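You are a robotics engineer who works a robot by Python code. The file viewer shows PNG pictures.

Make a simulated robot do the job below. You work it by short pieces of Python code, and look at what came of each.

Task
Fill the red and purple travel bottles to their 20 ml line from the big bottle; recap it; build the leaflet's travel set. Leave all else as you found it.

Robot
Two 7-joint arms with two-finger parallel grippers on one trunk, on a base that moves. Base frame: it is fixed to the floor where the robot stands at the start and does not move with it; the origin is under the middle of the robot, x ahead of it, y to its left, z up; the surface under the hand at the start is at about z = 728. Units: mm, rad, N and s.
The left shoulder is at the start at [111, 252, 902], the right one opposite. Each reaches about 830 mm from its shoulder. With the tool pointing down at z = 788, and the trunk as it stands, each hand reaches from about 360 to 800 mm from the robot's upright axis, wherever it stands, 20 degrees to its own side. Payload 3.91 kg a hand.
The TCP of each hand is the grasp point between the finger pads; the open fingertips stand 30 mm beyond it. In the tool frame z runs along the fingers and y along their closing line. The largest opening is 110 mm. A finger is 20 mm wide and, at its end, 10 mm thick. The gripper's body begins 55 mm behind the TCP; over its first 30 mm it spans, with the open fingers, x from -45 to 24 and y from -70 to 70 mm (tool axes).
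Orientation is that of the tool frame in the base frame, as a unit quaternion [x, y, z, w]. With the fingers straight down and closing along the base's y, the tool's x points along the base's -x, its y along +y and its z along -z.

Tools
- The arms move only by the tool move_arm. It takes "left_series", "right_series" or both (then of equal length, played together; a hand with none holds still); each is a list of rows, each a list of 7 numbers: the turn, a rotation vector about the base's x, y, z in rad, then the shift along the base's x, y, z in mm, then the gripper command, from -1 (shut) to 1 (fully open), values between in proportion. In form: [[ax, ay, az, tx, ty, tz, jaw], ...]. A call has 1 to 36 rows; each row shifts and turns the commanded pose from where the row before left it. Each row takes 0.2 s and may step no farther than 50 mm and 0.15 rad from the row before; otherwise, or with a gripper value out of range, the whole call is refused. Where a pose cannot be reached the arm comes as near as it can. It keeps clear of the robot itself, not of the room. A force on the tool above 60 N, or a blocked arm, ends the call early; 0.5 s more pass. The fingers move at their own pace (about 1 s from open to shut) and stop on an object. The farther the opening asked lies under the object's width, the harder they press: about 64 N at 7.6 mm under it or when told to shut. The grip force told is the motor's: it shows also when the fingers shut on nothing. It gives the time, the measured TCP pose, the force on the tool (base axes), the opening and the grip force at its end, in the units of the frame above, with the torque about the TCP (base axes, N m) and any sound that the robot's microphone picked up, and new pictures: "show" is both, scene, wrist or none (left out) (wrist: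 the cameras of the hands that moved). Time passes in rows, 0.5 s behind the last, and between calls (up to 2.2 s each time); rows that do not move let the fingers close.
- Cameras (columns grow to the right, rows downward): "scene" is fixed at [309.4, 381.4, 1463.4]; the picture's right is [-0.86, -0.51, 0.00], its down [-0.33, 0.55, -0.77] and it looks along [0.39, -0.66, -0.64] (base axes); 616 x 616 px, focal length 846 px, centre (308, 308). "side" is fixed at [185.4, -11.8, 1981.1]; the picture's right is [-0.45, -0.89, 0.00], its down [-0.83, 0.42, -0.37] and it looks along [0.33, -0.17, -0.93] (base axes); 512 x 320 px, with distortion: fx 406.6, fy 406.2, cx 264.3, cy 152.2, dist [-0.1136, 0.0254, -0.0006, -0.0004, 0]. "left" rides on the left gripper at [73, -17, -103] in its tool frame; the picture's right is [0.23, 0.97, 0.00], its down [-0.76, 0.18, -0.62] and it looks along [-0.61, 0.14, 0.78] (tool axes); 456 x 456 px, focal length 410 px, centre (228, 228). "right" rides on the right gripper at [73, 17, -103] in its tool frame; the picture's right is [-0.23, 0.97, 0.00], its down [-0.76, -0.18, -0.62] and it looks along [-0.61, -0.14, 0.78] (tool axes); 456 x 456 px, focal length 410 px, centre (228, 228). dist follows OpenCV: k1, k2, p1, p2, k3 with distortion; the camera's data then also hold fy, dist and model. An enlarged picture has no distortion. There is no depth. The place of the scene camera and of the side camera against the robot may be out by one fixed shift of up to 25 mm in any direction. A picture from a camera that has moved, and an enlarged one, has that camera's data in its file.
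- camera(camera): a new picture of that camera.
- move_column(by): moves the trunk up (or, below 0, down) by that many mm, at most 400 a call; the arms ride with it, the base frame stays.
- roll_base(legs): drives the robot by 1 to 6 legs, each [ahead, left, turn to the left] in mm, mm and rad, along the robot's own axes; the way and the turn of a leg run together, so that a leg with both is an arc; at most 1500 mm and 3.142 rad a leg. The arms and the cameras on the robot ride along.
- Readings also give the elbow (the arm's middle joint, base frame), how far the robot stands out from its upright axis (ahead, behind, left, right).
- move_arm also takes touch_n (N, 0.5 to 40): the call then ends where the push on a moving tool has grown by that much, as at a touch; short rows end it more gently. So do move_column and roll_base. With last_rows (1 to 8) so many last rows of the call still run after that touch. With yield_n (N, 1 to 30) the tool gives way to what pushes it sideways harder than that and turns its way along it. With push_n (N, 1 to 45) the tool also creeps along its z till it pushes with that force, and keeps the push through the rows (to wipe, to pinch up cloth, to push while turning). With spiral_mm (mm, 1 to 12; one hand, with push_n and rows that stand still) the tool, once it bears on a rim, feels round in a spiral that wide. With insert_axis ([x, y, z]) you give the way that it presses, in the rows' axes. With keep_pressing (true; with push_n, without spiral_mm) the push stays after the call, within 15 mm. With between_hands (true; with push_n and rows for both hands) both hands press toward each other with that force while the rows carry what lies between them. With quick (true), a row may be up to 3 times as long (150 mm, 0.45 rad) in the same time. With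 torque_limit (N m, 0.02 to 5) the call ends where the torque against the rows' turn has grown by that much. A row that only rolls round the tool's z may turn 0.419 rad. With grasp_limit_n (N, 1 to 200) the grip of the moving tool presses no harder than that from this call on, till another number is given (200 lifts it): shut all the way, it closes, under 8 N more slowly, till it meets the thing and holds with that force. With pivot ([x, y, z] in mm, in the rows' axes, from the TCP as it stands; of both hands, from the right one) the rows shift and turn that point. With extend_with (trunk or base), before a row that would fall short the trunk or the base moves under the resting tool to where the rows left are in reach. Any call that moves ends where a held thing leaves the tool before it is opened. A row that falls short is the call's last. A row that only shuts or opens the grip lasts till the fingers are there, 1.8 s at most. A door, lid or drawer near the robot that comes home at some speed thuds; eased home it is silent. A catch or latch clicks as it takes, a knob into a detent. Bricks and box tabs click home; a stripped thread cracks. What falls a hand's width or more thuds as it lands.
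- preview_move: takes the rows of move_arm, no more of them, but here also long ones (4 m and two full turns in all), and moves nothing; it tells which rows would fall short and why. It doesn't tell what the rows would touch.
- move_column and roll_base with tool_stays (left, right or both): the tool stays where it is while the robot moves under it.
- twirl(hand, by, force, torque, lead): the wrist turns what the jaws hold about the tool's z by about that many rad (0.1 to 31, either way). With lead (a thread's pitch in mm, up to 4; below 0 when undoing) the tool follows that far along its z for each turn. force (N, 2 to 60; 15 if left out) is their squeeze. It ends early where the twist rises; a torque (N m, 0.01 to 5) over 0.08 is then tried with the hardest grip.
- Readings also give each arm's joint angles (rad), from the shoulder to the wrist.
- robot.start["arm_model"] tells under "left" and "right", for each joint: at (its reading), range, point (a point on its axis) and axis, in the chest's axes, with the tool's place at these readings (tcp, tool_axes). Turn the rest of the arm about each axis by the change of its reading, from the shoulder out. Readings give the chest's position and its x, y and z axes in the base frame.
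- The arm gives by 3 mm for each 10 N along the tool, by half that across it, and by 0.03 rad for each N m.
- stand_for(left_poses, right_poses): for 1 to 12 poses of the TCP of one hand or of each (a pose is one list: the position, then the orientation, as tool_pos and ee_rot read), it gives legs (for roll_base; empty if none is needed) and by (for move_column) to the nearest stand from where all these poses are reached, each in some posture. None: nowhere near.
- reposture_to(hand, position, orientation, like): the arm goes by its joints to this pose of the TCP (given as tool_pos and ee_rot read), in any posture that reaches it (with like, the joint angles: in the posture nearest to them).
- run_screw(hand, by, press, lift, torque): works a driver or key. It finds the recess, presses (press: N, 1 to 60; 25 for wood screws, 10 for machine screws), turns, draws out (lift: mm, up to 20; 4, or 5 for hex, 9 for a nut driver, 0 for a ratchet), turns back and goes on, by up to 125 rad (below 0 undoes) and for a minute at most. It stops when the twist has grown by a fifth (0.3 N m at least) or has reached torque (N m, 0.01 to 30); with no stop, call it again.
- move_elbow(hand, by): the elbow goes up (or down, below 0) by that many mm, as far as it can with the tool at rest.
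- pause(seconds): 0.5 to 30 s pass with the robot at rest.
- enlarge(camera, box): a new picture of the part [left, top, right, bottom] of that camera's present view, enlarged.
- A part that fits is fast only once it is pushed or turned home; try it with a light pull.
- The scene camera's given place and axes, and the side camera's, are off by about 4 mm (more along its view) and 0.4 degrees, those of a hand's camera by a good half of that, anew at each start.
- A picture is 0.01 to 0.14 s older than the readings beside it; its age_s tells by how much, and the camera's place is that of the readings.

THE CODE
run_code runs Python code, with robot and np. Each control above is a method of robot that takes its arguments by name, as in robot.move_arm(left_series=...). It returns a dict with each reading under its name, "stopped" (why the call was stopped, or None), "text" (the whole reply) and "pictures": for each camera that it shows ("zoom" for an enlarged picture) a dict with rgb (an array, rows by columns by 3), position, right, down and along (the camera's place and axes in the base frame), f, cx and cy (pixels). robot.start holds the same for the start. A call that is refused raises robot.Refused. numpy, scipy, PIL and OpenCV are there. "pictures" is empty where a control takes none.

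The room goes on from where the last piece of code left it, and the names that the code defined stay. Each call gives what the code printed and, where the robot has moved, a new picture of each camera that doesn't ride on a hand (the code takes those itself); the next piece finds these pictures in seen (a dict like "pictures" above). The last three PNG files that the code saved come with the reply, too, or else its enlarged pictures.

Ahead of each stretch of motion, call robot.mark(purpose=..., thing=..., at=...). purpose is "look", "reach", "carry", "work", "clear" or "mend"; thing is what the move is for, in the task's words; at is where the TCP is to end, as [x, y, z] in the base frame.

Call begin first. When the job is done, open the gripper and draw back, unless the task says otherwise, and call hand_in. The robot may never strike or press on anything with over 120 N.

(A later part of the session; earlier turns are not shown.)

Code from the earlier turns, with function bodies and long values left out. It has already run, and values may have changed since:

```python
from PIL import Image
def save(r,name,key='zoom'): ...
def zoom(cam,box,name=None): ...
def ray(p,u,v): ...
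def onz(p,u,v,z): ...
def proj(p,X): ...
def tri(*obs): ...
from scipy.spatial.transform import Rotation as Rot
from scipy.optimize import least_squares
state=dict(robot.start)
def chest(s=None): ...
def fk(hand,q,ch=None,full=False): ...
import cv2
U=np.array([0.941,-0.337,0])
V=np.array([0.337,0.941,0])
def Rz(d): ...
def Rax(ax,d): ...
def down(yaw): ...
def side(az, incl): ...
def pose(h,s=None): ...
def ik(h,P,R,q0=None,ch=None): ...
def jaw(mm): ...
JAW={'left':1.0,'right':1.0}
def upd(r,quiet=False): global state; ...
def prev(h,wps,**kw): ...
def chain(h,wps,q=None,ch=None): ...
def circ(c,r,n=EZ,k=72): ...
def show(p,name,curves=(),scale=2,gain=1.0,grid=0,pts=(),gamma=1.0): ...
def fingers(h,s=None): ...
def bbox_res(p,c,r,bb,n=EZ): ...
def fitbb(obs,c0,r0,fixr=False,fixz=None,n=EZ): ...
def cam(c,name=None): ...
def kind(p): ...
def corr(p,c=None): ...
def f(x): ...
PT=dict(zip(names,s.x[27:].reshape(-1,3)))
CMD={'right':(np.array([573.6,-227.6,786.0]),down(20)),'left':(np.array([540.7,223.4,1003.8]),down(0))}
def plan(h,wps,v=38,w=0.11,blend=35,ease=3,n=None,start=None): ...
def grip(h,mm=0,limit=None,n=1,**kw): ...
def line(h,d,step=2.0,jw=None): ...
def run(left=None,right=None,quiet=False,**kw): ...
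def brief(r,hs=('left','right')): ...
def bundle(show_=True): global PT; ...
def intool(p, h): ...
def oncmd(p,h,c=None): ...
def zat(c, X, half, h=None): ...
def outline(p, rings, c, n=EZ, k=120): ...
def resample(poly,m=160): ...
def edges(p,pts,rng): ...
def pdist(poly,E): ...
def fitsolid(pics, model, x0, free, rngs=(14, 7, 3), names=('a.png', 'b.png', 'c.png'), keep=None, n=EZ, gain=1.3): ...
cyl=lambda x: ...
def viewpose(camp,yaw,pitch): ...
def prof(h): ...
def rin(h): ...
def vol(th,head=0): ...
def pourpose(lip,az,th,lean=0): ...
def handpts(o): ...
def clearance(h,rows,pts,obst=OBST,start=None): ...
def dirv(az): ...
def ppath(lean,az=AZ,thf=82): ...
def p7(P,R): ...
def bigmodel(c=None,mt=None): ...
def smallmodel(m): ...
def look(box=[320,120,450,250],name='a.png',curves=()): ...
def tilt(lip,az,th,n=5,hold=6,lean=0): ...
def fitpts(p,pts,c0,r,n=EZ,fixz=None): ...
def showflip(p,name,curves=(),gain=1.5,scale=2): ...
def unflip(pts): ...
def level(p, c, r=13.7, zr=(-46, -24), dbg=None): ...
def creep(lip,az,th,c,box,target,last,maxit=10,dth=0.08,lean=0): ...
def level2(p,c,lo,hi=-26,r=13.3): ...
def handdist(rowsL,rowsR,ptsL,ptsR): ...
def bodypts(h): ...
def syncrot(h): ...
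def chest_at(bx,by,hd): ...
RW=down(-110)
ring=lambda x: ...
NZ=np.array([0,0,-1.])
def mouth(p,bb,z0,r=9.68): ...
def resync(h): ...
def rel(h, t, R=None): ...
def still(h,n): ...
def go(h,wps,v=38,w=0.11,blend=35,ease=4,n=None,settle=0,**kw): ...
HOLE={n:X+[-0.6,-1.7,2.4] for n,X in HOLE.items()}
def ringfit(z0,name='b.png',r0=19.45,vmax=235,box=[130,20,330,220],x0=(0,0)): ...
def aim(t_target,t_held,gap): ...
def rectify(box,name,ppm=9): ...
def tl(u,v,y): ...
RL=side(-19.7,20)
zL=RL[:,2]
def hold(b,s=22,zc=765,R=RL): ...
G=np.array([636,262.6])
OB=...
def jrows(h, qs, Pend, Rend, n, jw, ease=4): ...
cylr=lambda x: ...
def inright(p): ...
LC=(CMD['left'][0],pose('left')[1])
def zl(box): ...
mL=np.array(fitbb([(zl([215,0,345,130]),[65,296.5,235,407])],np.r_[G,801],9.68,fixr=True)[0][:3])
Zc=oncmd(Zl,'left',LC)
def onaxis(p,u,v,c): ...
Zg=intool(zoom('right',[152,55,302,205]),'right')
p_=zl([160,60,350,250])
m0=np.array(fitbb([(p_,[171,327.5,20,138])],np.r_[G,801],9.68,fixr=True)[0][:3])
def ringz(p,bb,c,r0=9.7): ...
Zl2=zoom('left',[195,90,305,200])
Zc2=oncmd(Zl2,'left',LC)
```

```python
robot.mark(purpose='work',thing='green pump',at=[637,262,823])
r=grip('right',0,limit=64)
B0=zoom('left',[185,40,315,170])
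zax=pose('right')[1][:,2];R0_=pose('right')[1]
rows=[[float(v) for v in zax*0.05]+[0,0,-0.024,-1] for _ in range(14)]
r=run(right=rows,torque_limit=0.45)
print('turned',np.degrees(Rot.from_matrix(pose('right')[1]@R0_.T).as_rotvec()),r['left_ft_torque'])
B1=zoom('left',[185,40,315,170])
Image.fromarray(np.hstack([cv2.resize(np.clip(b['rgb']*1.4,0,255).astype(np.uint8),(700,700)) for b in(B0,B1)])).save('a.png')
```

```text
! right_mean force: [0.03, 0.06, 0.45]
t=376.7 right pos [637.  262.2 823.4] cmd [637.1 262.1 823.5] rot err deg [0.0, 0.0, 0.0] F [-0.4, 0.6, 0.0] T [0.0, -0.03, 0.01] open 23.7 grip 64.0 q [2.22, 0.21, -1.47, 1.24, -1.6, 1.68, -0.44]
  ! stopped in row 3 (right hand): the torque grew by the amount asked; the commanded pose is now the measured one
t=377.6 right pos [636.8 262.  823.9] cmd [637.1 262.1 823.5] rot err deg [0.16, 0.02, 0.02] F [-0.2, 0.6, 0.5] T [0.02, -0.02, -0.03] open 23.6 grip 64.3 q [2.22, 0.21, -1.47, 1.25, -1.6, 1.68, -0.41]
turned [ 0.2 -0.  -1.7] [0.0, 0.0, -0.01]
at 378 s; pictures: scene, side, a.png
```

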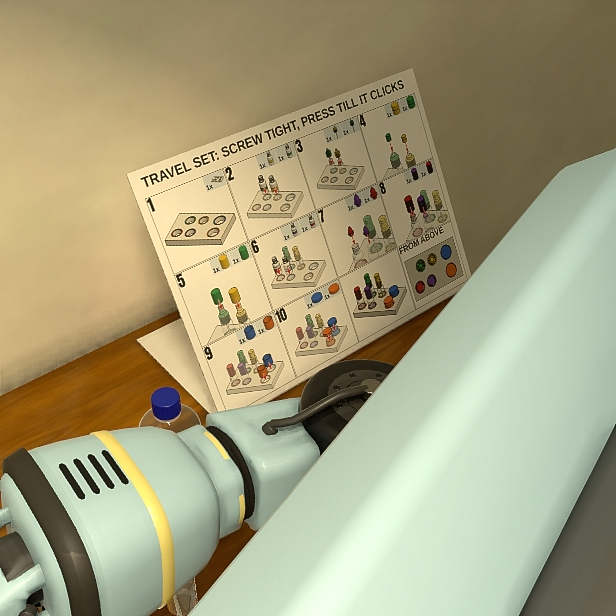

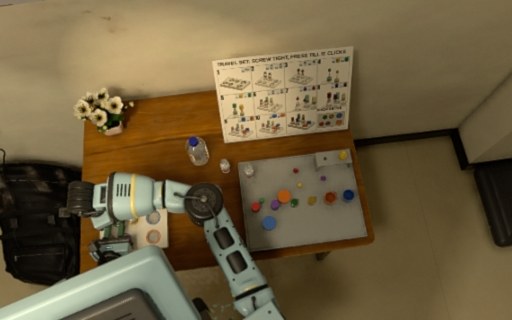

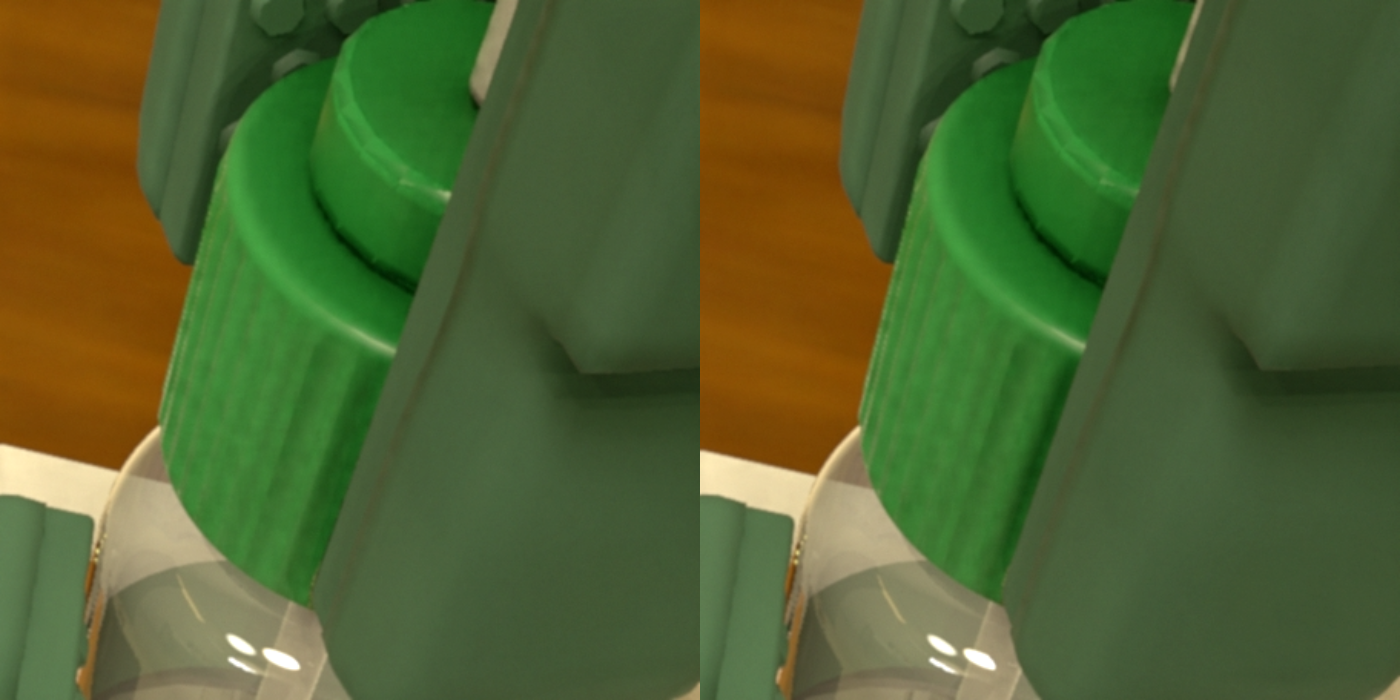

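```python
robot.mark(purpose='clear',thing='green pump',at=[637,262,870])
r=run(left=[[0]*6+[jaw(39)]],right=[[0]*6+[jaw(38)]],grasp_limit_n=55,quiet=True)
P0_=CMD['right'][0];GL=CMD['left'][0].copy();dY=np.array([-17.8,-47.0,0]);YL=GL+dY
YP=np.array([516.4,-401.2,826.8])+(PT['ystem']-PT['gstem'])
rr=plan('right',[([P0_[0],P0_[1],882],pose('right')[1],38),(YP+[0,0,42],RW,38)],v=42,blend=28,ease=4);rr+=[[0]*6+[rr[-1][6]]]
rl=plan('left',[(GL-40*zL,RL,39),(YL-40*zL,RL,39),(YL,RL,39)],n=len(rr)-5,blend=10,ease=3);rl=[[0]*6+[jaw(39)]]*3+rl+[[0]*6+[jaw(39)]]*2
print(len(rr),handdist(rl,rr,np.vstack([handpts(39),bodypts('left')]),np.vstack([handpts(38),bodypts('right')])))
OB['g']=(np.r_[G,822],14.7);OB.pop('gp',None)
clearance('right',rr,handpts(38),OB);clearance('left',rl,handpts(39),{k:OB[k] for k in 'gy'})
pv=robot.preview_move(left_series=rl,right_series=rr)['text'];print(pv)
if pv.startswith('every'):
    robot.mark(purpose='reach',thing='yellow pump (left hand: yellow bottle)',at=[float(v) for v in YP])
    r=run(left=rl,right=rr)
    La=cam('left');show(La,'a.png',gain=1.2,grid=50)
    Za=zoom('right',[175,65,285,175]);show(Za,'b.png',gain=1.4,grid=25)
```

```text
24 [13, 4, 22, 41, 61, 79, 112, 143, 177, 207, 228, 252, 278, 305, 334, 365, 399, 435, 471, 504, 528, 542, 547, 547]
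{'g': (5.4, 0), 'y': (20.9, 0), 'b1': (49.8, 10), 'b2': (51.0, 8), 'big': (77.4, 9), 'red': (62.2, 11), 'pur': (42.4, 13), 'yp': (18.2, 21)} zmin 798.4
{'g': (2.1, 23), 'y': (2.1, 0)} zmin 748.5
every row is in reach
t=383.1 left pos [597.2 221.6 774. ] cmd [599.  223.3 772. ] rot err deg [-0.29, 0.08, -0.77] F [-0.1, 0.6, -0.7] T [0.01, -0.02, 0.0] open 39.4 grip 0.1 q [2.14, 0.2, -1.94, 1.89, 0.05, -1.16, -1.34]
t=383.1 right pos [ 497.4 -455.3  868.9] cmd [ 497.8 -453.5  868.9] rot err deg [0.35, 0.1, 0.37] F [-0.1, -0.5, -0.8] T [-0.01, -0.01, 0.0] open 37.6 grip 0.2 q [2.11, 1.6, -1.21, 1.17, -1.67, 1.82, -1.53]
at 383 s; pictures: scene, side, a.png, b.png
```

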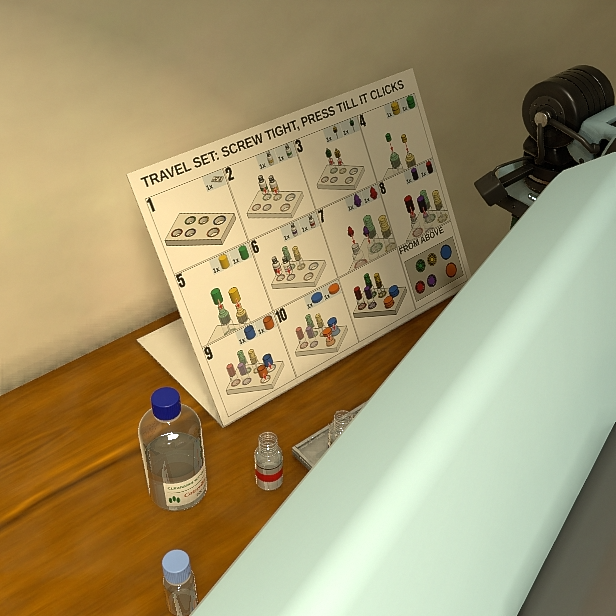

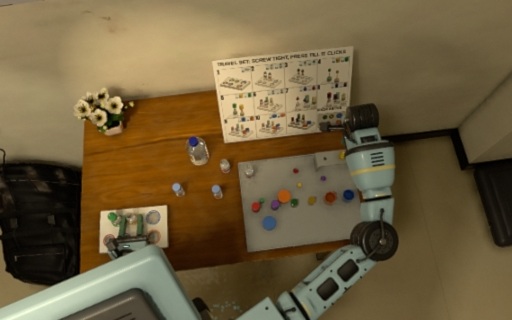

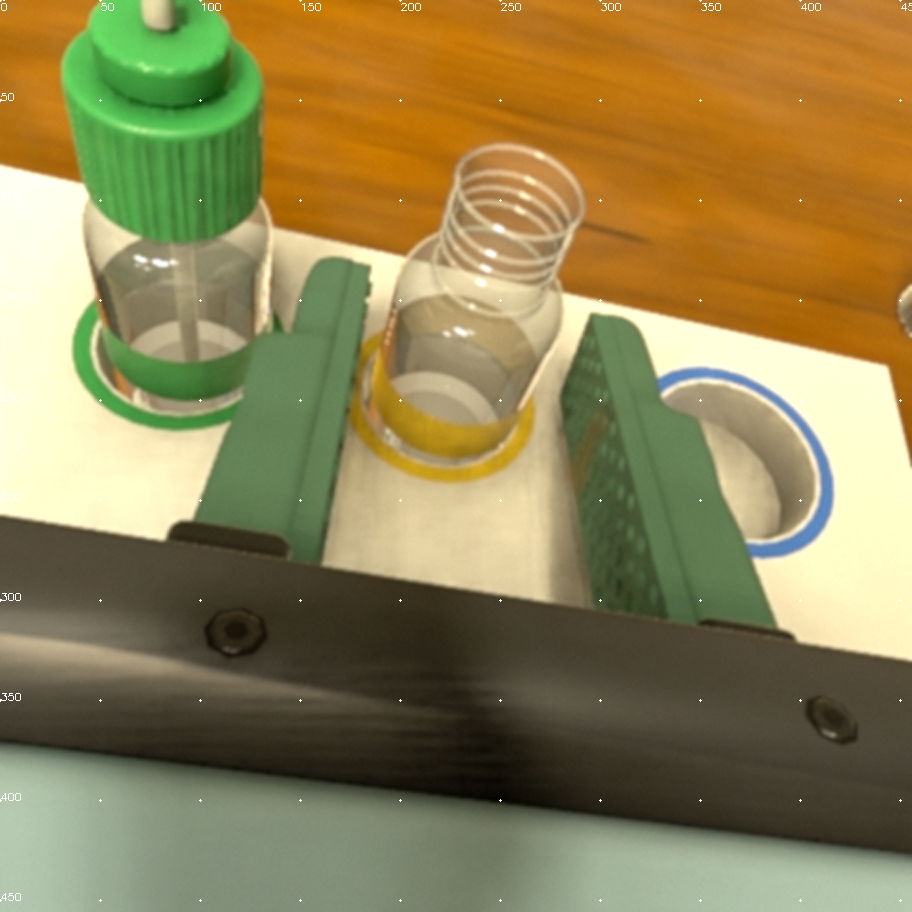

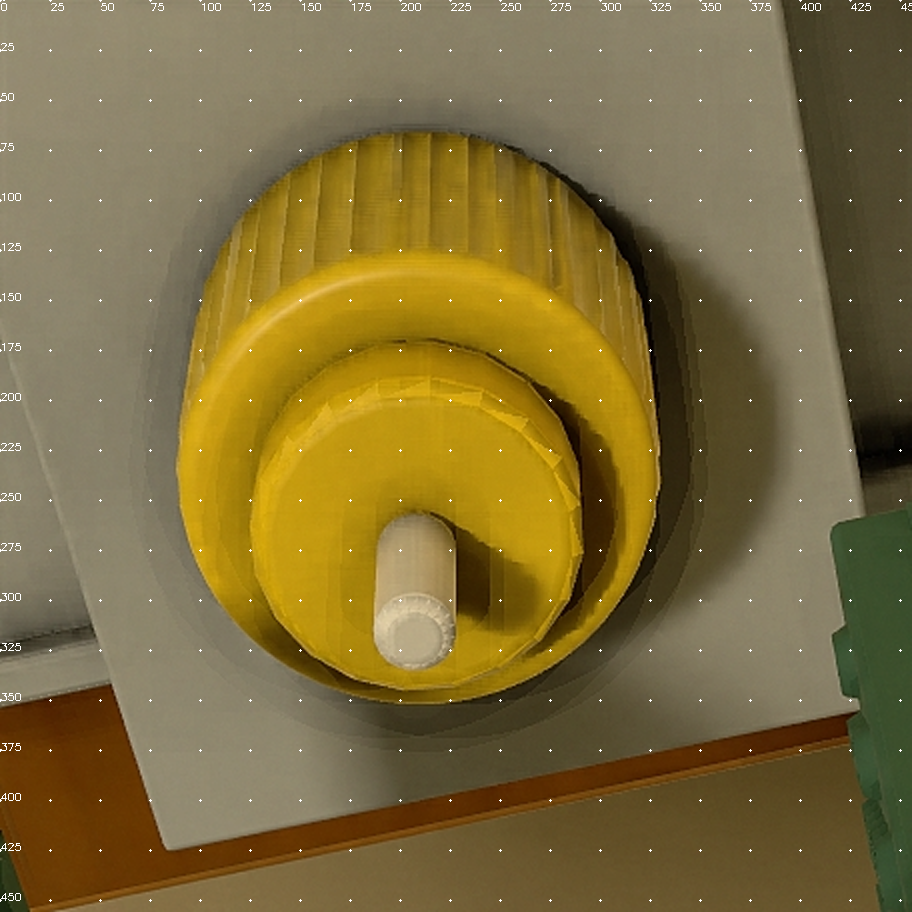

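```python
xt=fitsolid([intool(Za,'right')],cylr,[2,-1.5,59,12.52,17.8],[0,1,2],rngs=(25,14,7,3),n=NZ,names=['c.png'])
tg=aim(xt[:3],(0,-0.3,17),0);print(tg)
rr=plan('right',[(tg+[0,0,22],RW,38),(tg,RW,38)],n=7,ease=3,blend=10);rr+=[[0]*6+[rr[-1][6]]]
rl=line('left',1.5*V+[0,0,-0.5],0.8)
r=run(left=rl,right=rr)
La=cam('left');show(La,'a.png',gain=1.2,grid=50)
Za=zoom('right',[165,110,295,240])
xt=fitsolid([intool(Za,'right')],cylr,[0,-0.3,17,12.52,17.8],[0,1,2],rngs=(20,10,5,3),n=NZ,names=['b.png'],keep=lambda i,j,E:E[:,1]<330)
```

```text
fit [1.13, -0.82, 60.78, 12.52, 17.8] inliers 0.93
[ 497.6 -452.   825.2]
t=384.8 left pos [600.2 225.1 772. ] cmd [599.5 224.7 771.5] rot err deg [-0.29, 0.08, -0.77] F [-0.9, 0.3, 0.2] T [0.02, -0.02, 0.02] open 39.4 grip 0.0 q [2.14, 0.21, -1.94, 1.89, 0.04, -1.15, -1.34]
t=384.8 right pos [ 497.5 -450.9  825.8] cmd [ 497.6 -452.   825.2] rot err deg [0.28, 0.2, 0.46] F [-0.4, -0.1, -0.1] T [0.01, 0.03, 0.02] open 37.6 grip 0.0 q [2.02, 1.63, -1.28, 1.21, -1.59, 1.67, -1.51]
fit [-0.76, -0.13, 18.31, 12.52, 17.8] inliers 0.94
at 385 s; pictures: scene, side, c.png, a.png, b.png
```

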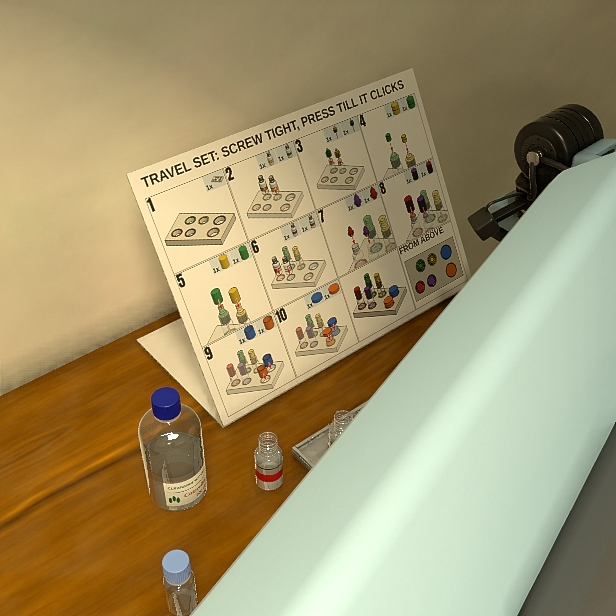

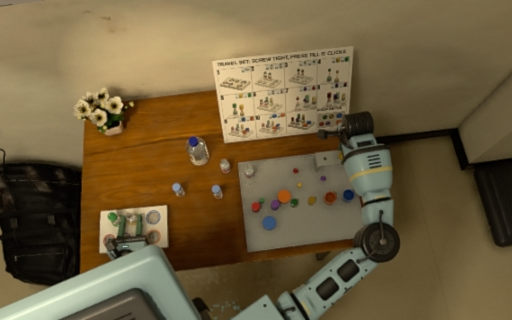

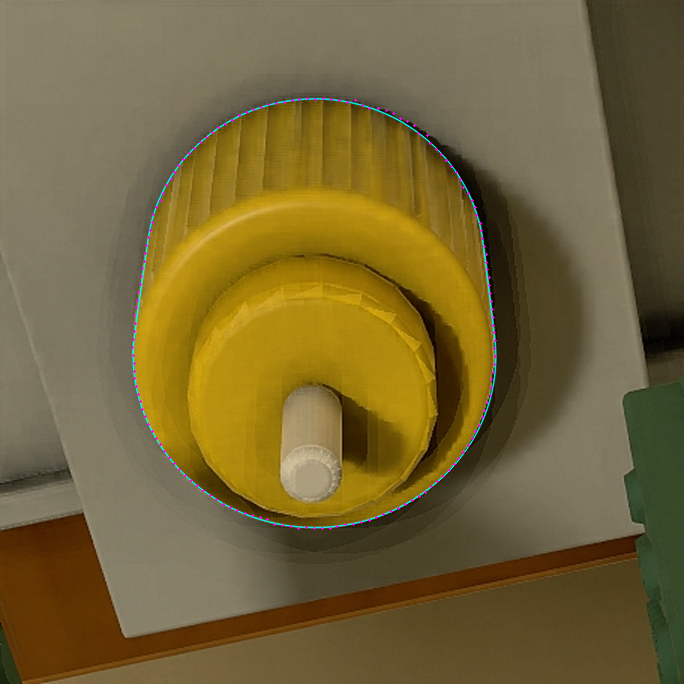

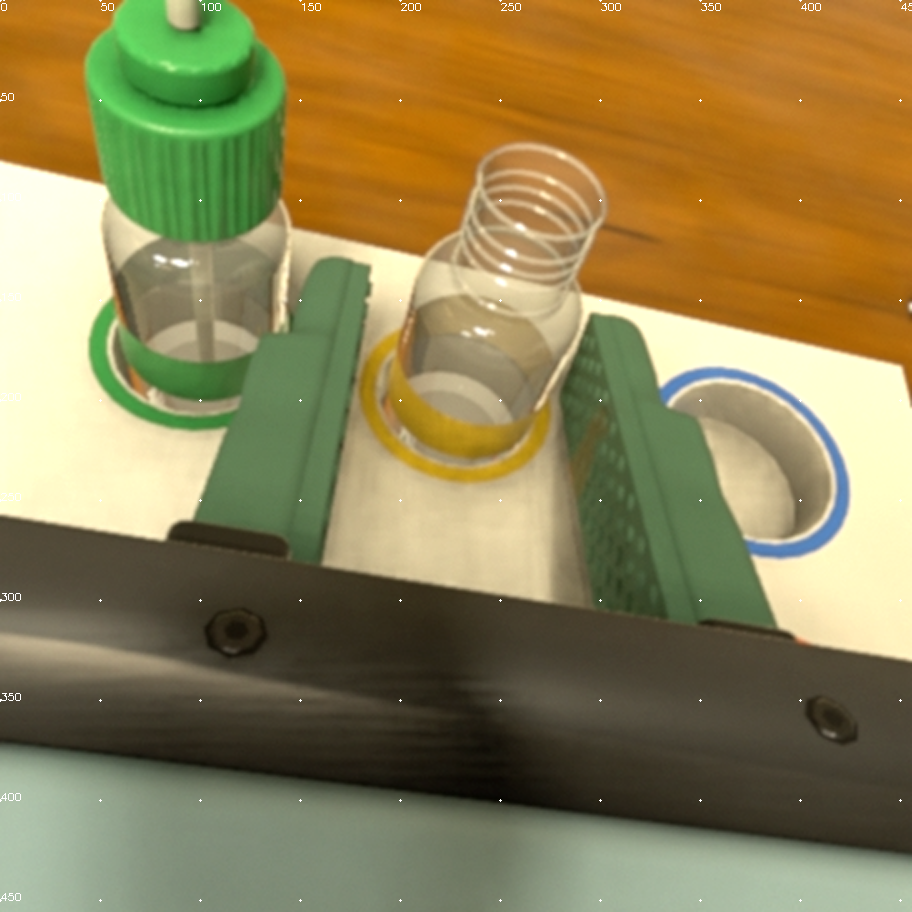

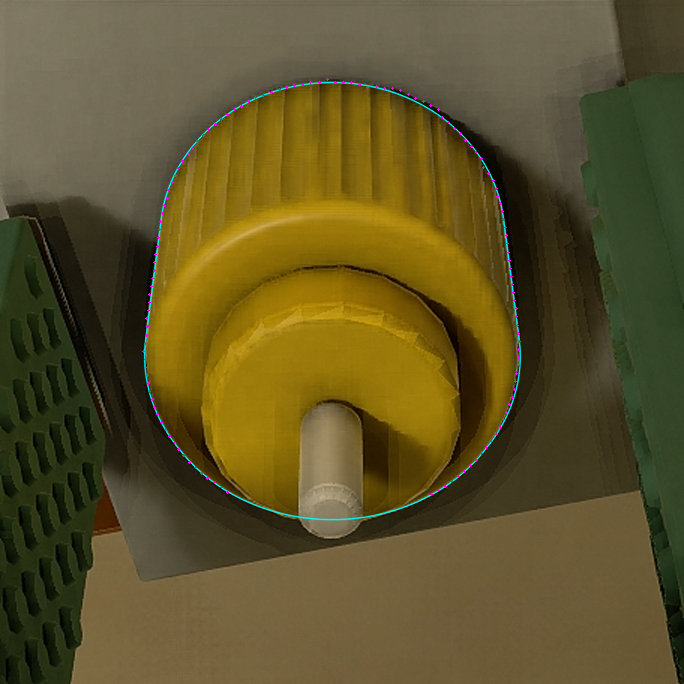

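```python
d=pose('right')[1]@np.array([-0.4,0,0.8])
r=run(left=[[0,0,0]+[float(v) for v in -0.7*V]+[jaw(35)],[0]*6+[-1]],right=[[0,0,0]+[float(v) for v in d]+[jaw(33)],[0]*6+[-1]],grasp_limit_n=55)
P0_=CMD['right'][0]
tgt=np.r_[np.array([638.1,262.0])+dY[:2]-1.5*U[:2],902]
wr=[([P0_[0],P0_[1],912],RW,None),(tgt,RW,None)]
rr=plan('right',wr,v=38,blend=18,ease=5);rr+=[[0]*6+[-1]]*2
pv=robot.preview_move(right_series=rr)['text'];print(pv)
if pv.startswith('every') and 22<r['right_opening']<25 and 26<r['left_opening']<29:
    robot.mark(purpose='carry',thing='yellow pump',at=[float(v) for v in np.r_[tgt[:2],828]])
    r=run(right=rr)
    Za=zoom('right',[187,50,277,140]);Zb=zoom('right',[175,115,285,225]);Zl=zoom('left',[215,0,345,130])
    show(Za,'a.png',gain=1.0,grid=25);show(Zl,'c.png',gain=1.1,grid=25)
    Zt=intool(Zb,'right')
    xt=fitsolid([Zt],cylr,[-0.3,-0.3,17.3,12.52,17.8],[0,1,2],rngs=(10,5,3),n=NZ,names=['b.png'],keep=lambda i,j,E:(E[:,1]<130)|((E[:,1]>330)&(E[:,0]>300)&(E[:,0]<350))|((E[:,0]<110)&(E[:,1]<200)))
```

```text
t=386.0 left pos [597.3 223.9 772.6] cmd [599.3 224.1 771.5] rot err deg [-0.29, 0.08, -0.77] F [0.2, -0.2, -0.2] T [0.0, 0.03, 0.02] open 27.5 grip 50.2 q [2.14, 0.2, -1.94, 1.89, 0.05, -1.16, -1.34]
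t=386.0 right pos [ 497.6 -451.8  825.4] cmd [ 497.4 -452.4  824.4] rot err deg [0.25, 0.04, 0.37] F [-0.6, -0.2, -0.1] T [-0.02, -0.02, 0.02] open 24.0 grip 49.6 q [2.02, 1.63, -1.28, 1.21, -1.59, 1.67, -1.51]
every row is in reach
  ! right_mean force: [-0.27, -0.09, 0.21]
t=391.7 right pos [618.5 215.4 902.7] cmd [618.9 215.5 902. ] rot err deg [0.41, 0.01, 0.37] F [0.0, 1.0, -0.1] T [0.0, 0.01, 0.03] open 23.9 grip 49.1 q [2.37, 0.37, -1.46, 1.41, -1.45, 1.76, -0.02]
fit [-1.37, -0.29, 17.62, 12.52, 17.8] inliers 0.99
at 392 s; pictures: scene, side, a.png, c.png, b.png
```

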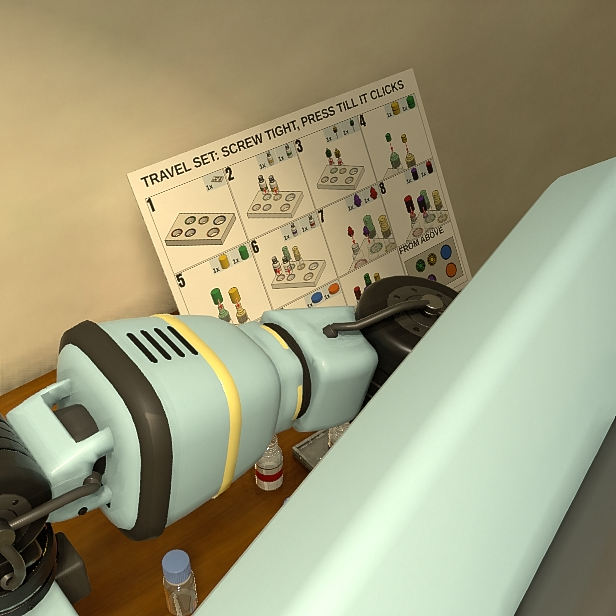

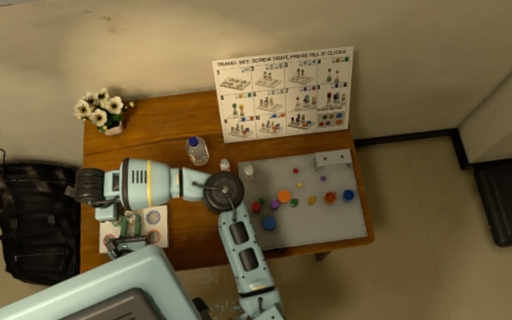

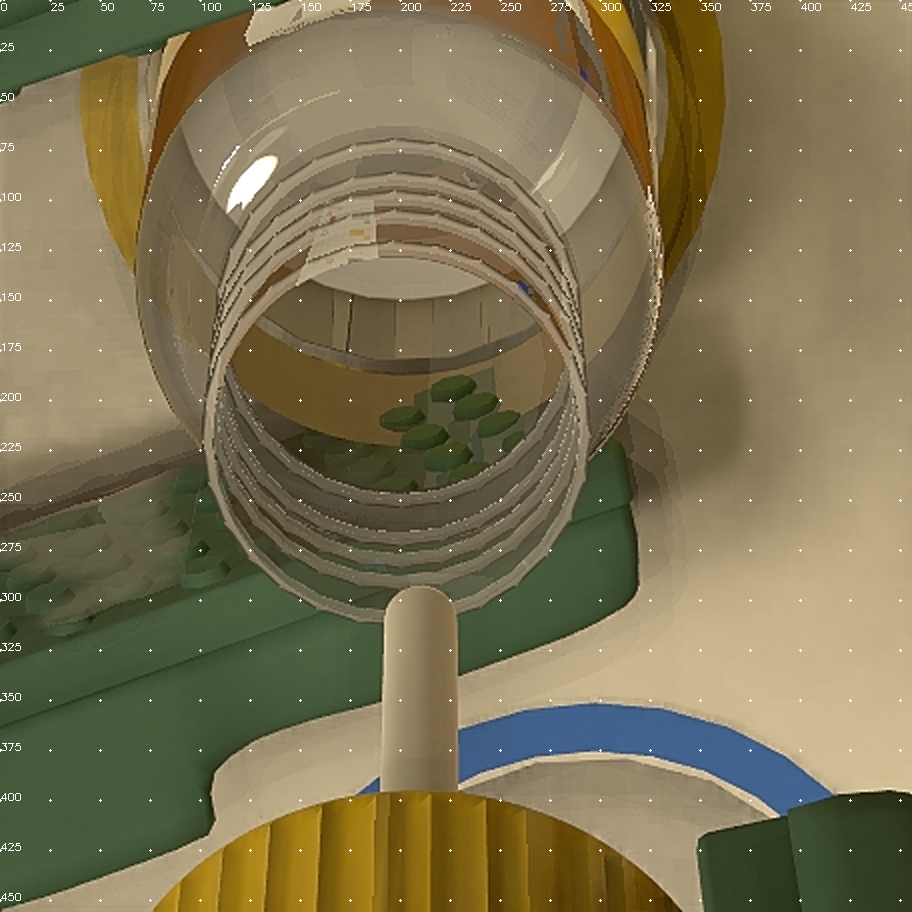

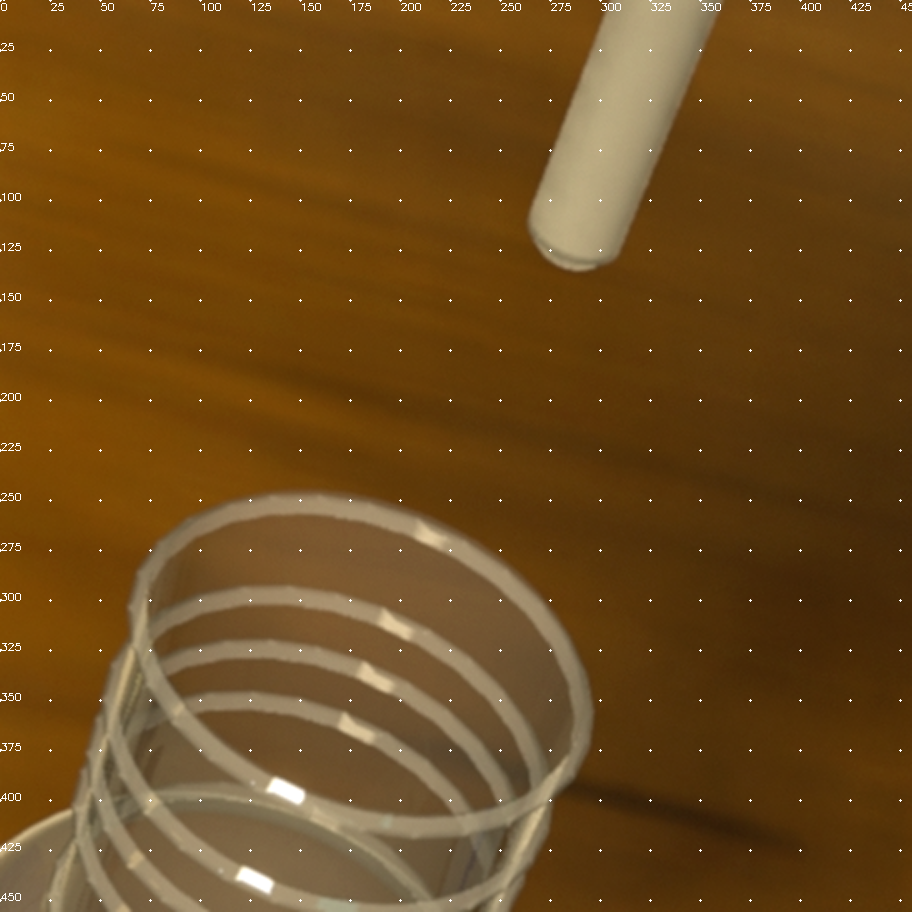

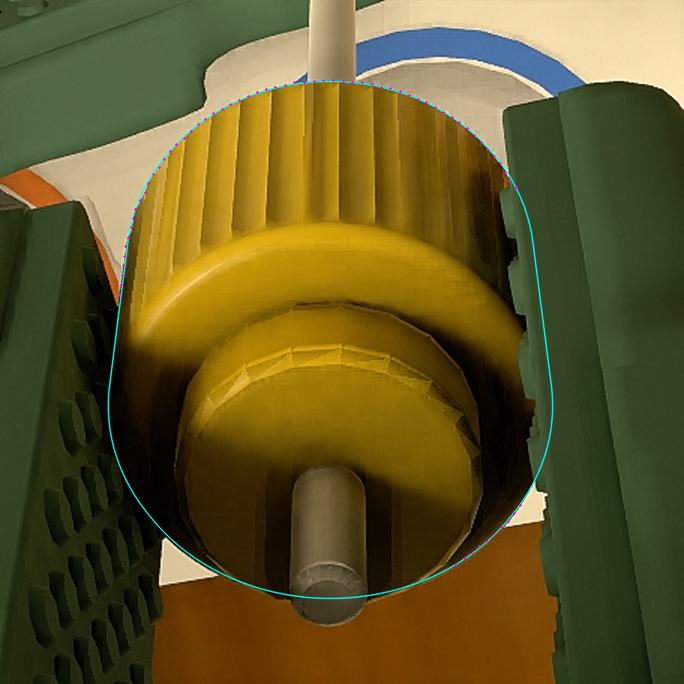

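```python
m=mouth(Za,[101,294.5,120,313],101)
Lr=inright(oncmd(Zl,'left',(CMD['left'][0],pose('left')[1])))
ml=np.array(fitbb([(Lr,[64,297,245.5,418.5])],m,9.68,fixr=True,n=NZ)[0][:3]);print(ml)
Lr2={**Lr,'position':Lr['position']+m-ml}
print('tube tip',tri((intool(Za,'right'),210,311),(Lr2,288,119)))
tg=aim(m,(-1.4,-0.3,35.3),5);print(tg)
r=go('right',[(tg+[0,0,46],RW,None),(tg,RW,None)],v=14,blend=8,ease=3,settle=1)
Za=zoom('right',[172,75,282,185]);Zl=zoom('left',[205,0,375,170])
show(Za,'a.png',gain=1.2,grid=25);show(Zl,'c.png',gain=1.2,grid=25)
```

```text
mouth in tool ([0.02, -1.03, 100.32, 9.68], [-0.05, 0.05, 0.05, -0.06, -0.0])
[ -2.3   0.1 101.3]
tube tip (array([-1.8, -0.2, 81.7]), [0.1, 0.1])
[618.7 217.6 842. ]
t=393.9 right pos [619.1 215.2 843.1] cmd [618.7 217.6 842. ] rot err deg [0.35, 0.1, 0.37] F [1.5, 0.3, 0.2] T [0.03, 0.04, 0.0] open 23.9 grip 49.0 q [2.28, 0.38, -1.5, 1.46, -1.52, 1.67, -0.01]
at 394 s; pictures: scene, side, a.png, c.png
```

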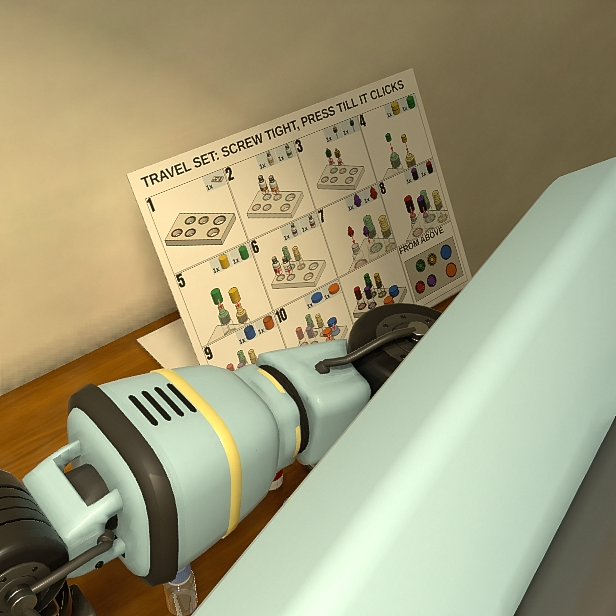

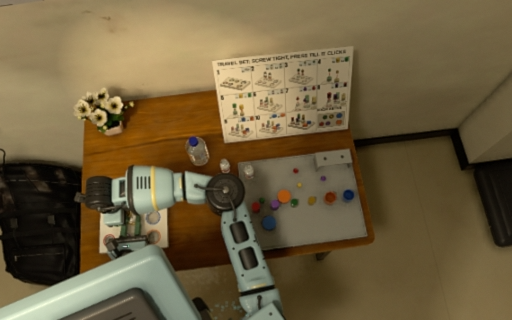

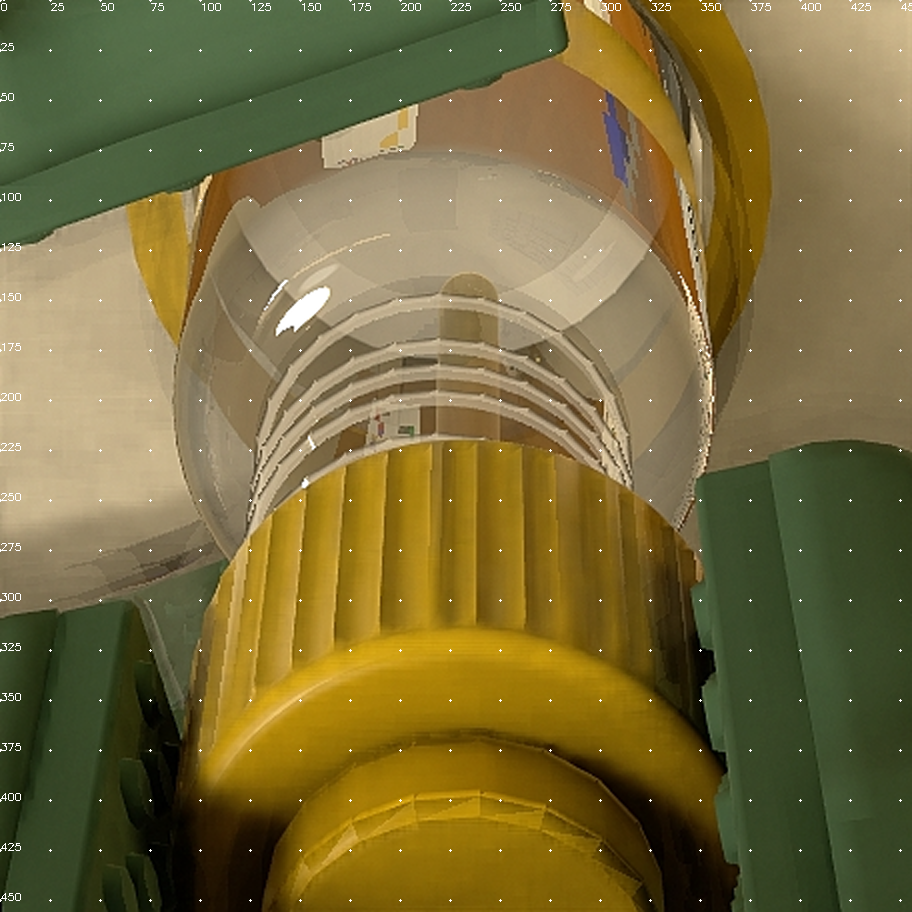

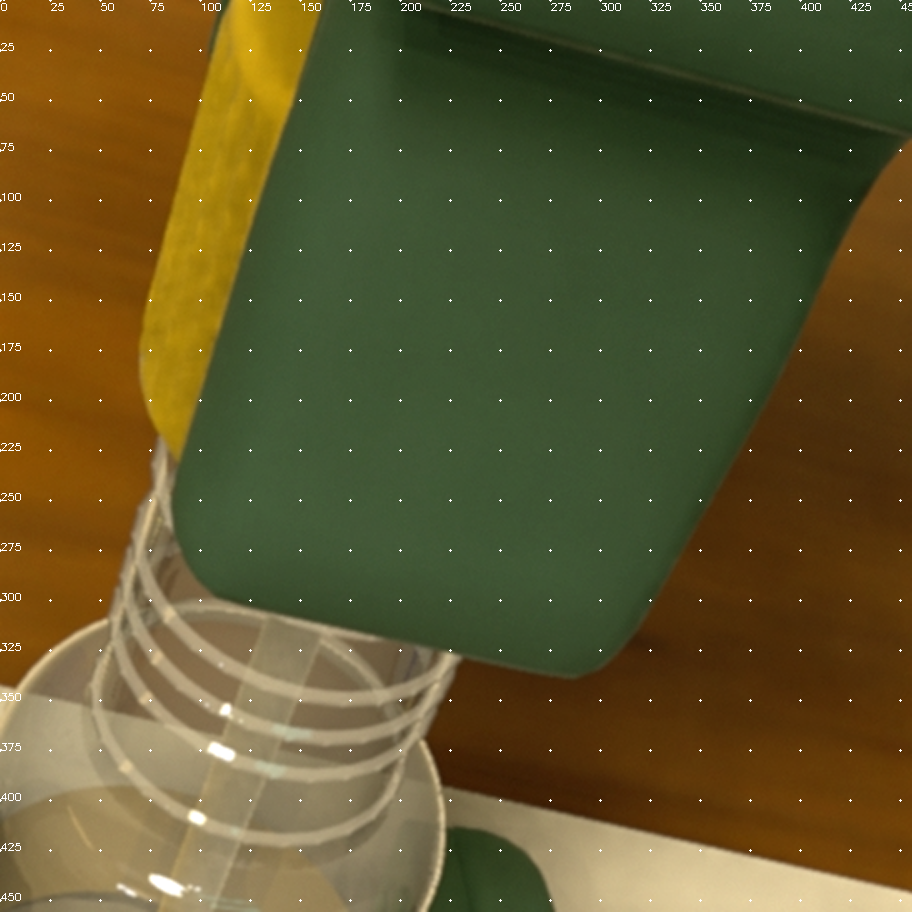

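```python
rows=[[0,0,0]+[float(v) for v in (-1.0*U+0.5*V+[0,0,-3])]+[-1]]+line('right',[0,0,-21],1.75)
r=run(right=rows,touch_n=4)
Za=zoom('right',[172,75,282,185]);show(Za,'b.png',gain=1.2,grid=25)
z0=state['right_tool_pos'][2]
if r['stopped'] and 826<z0<832.5:
    robot.mark(purpose='work',thing='yellow pump',at=[618,218,824])
    r=robot.twirl(hand='right',by=20,force=25,torque=0.4,lead=3);upd(r)
    resync('right');JAW['right']=jaw(38)
    Za=zoom('right',[152,75,302,225]);Zl=zoom('left',[165,0,375,210])
    show(Za,'a.png',gain=1.2,grid=25);show(Zl,'c.png',gain=1.2,grid=25)
```

```text
! stopped in row 10 (right hand): the force on the tool changed by as much as was asked; the commanded pose now lies on the row's line, as far along as the tool got
t=396.3 right pos [618.5 216.9 827. ] cmd [617.9 218.4 826.9] rot err deg [0.35, 0.1, 0.3] F [-0.2, 0.3, 0.1] T [-0.1, -0.06, 0.01] open 23.9 grip 48.1 q [2.26, 0.38, -1.51, 1.47, -1.54, 1.65, 0.0]
clock: 438.3
left_tool_pos: [597.2, 224.3, 772.7]
left_ee_rot: [0.806, -0.143, 0.564, 0.103]
left_ft_force: [-0.4, -0.7, -0.2]
left_mean force: [0.15, -0.24, 0.22]
left_ft_torque: [0.01, 0.0, -0.03]
left_opening: 27.5
left_grasp_force: 49.8
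left_joint angles: [2.15, 0.204, -1.937, 1.895, 0.052, -1.159, -1.339]
right_tool_pos: [619.2, 215.6, 825.0]
right_ee_rot: [0.695, 0.719, 0.002, -0.007]
right_ft_force: [-0.2, 0.5, -0.8]
right_mean force: [-0.02, 0.06, -0.04]
right_ft_torque: [0.03, 0.06, 0.02]
right_opening: 37.7
right_grasp_force: 0.2
right_joint angles: [2.154, 0.382, -1.367, 1.478, -1.637, 1.733, -0.382]
fingers rolled: 7.592
strokes: 6
stopped: the twist at the wrist rose to the torque asked for
at 438 s; pictures: scene, side, b.png, a.png, c.png
```

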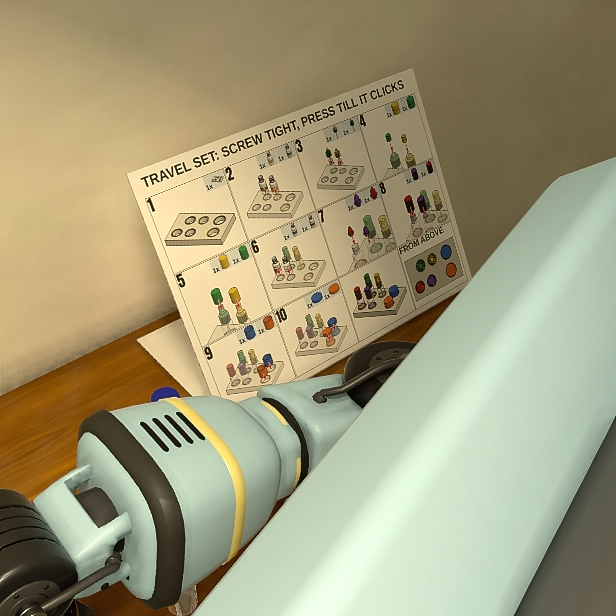

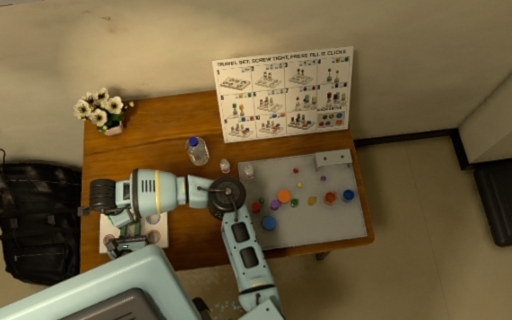

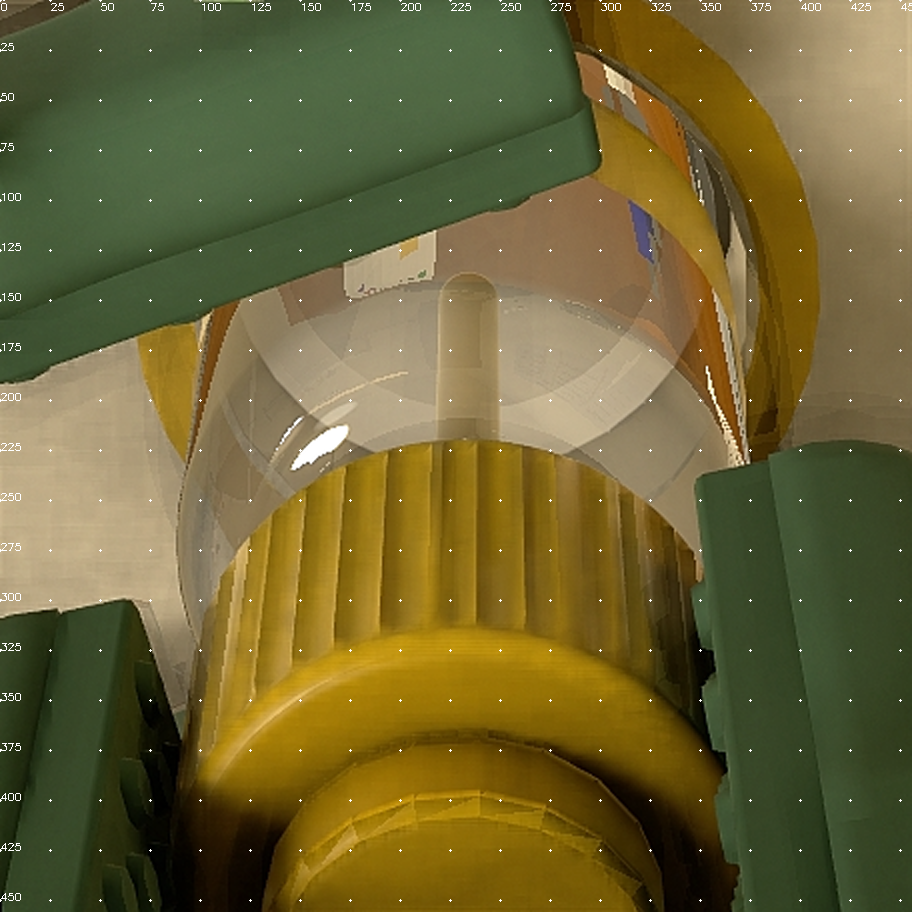

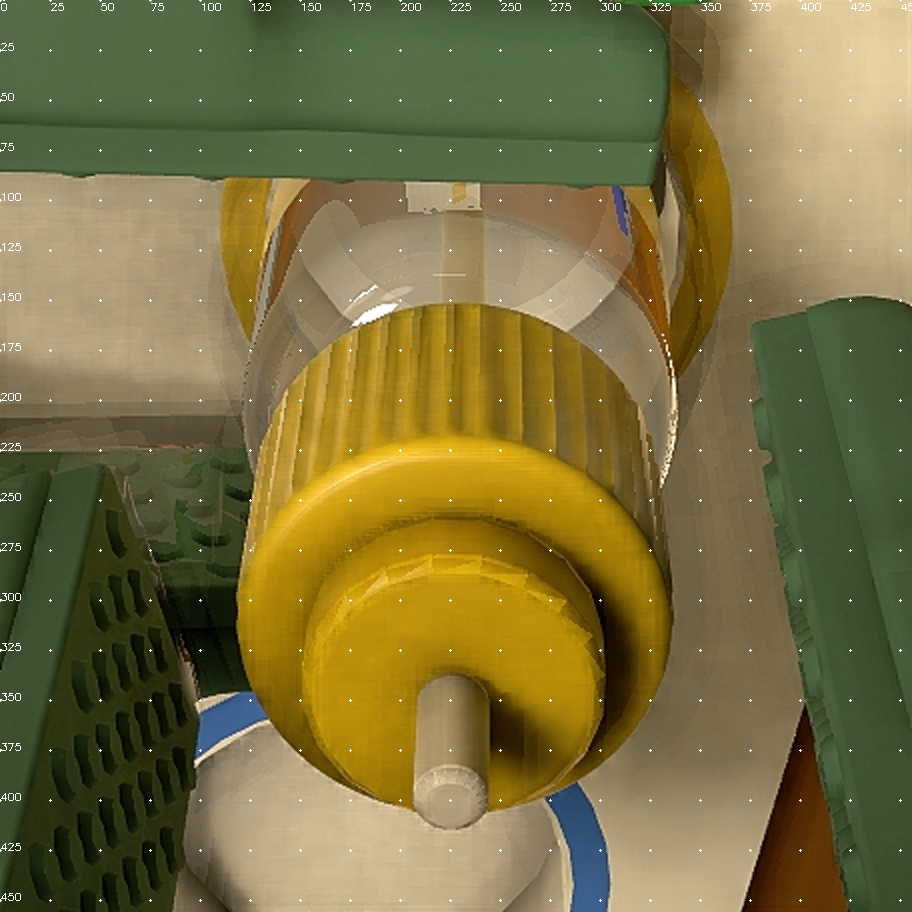

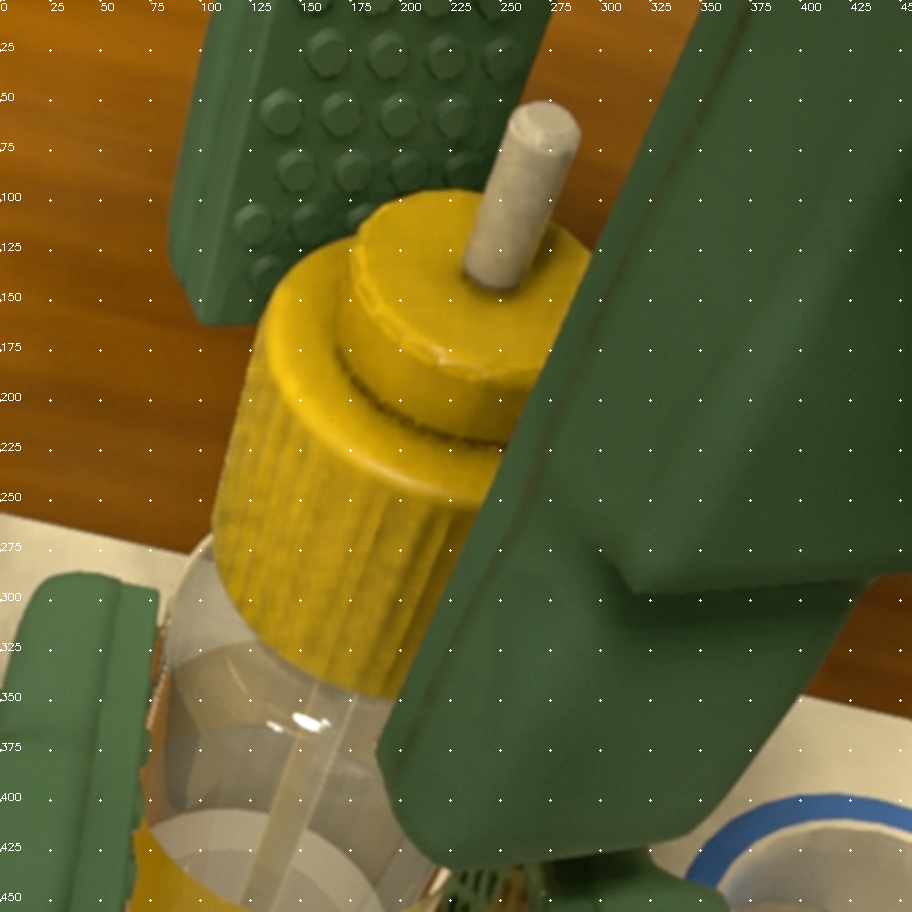

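```python
def uv(u,v,z): return u*U+v*V+np.array([0,0,z])
print(U,V)
RP=side(-33,2);LP=uv(510,445,816)-150*np.array([np.cos(np.radians(-33)),np.sin(np.radians(-33)),0]);print(LP,LP@U,LP@V)
YL=CMD['left'][0].copy()
chain('left',[(YL-50*zL,RL),(LP,RP)])
pp=oncmd({'f':409.9,'cx':228,'cy':228},'left',(LP,RP))
for k in('green','yellow','red','purple','orange','blue'): print(k,[np.round(proj(pp,np.r_[HOLE[k][:2],z])).tolist() for z in(746,801,822,845)])
print('tips',[np.round(proj(pp,LP+RP@np.array([10,s*40,30.]))) for s in(-1,1)])
for k in('ybut','gbut','ycap','gcap','rcap','pcap','olid','blid','rnoz','pnoz','ojar','bjar'): print(k,round(PT[k]@U,1),round(PT[k]@V,1),PT[k][2])
```

```text
[ 0.9 -0.3  0. ] [0.3 0.9 0. ]
[504.1 328.6 816. ] 363.6056461144937 479.0582525827299
[555. 240. 789.] [2.17, 0.26, -1.94, 2.09, 0.06, -1.31, -1.34] 0.0 0.0 elbow [405.9 592.  952.4]
[504. 329. 816.] [2.14, 0.69, -2.1, 2.34, -0.63, -1.06, -1.18] 0.0 0.0 elbow [331.6 716.5 941.7]
green [[182.0, 152.0], [197.0, 74.0], [204.0, 37.0], [212.0, -7.0]]
yellow [[251.0, 158.0], [274.0, 85.0], [284.0, 52.0], [297.0, 11.0]]
red [[151.0, 206.0], [164.0, 116.0], [170.0, 73.0], [178.0, 18.0]]
purple [[236.0, 210.0], [262.0, 128.0], [274.0, 89.0], [289.0, 40.0]]
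orange [[361.0, 217.0], [402.0, 145.0], [421.0, 111.0], [445.0, 70.0]]
blue [[327.0, 165.0], [358.0, 98.0], [372.0, 68.0], [388.0, 31.0]]
tips [array([120., 113.]), array([341., 161.])]
ybut 557.5 -115.9 745.7020347297965
gbut 523.3 7.0 746.1591139804428
ycap 499.7 -144.2 760.578110233355
gcap 499.6 -89.4 760.5388722478037
rcap 499.8 30.4 770.9080516180017
pcap 499.8 -29.6 770.5508523688894
olid 526.7 -62.5 745.7528550733097
blid 448.6 -5.4 744.4687276926367
rnoz 606.0 -111.2 757.7534319493113
pnoz 569.4 -195.1 757.4996898737289
ojar 502.4 -205.0 759.0070796988547
bjar 500.7 -261.6 763.000585920255
at 438 s; pictures: none, as the robot has not moved
```

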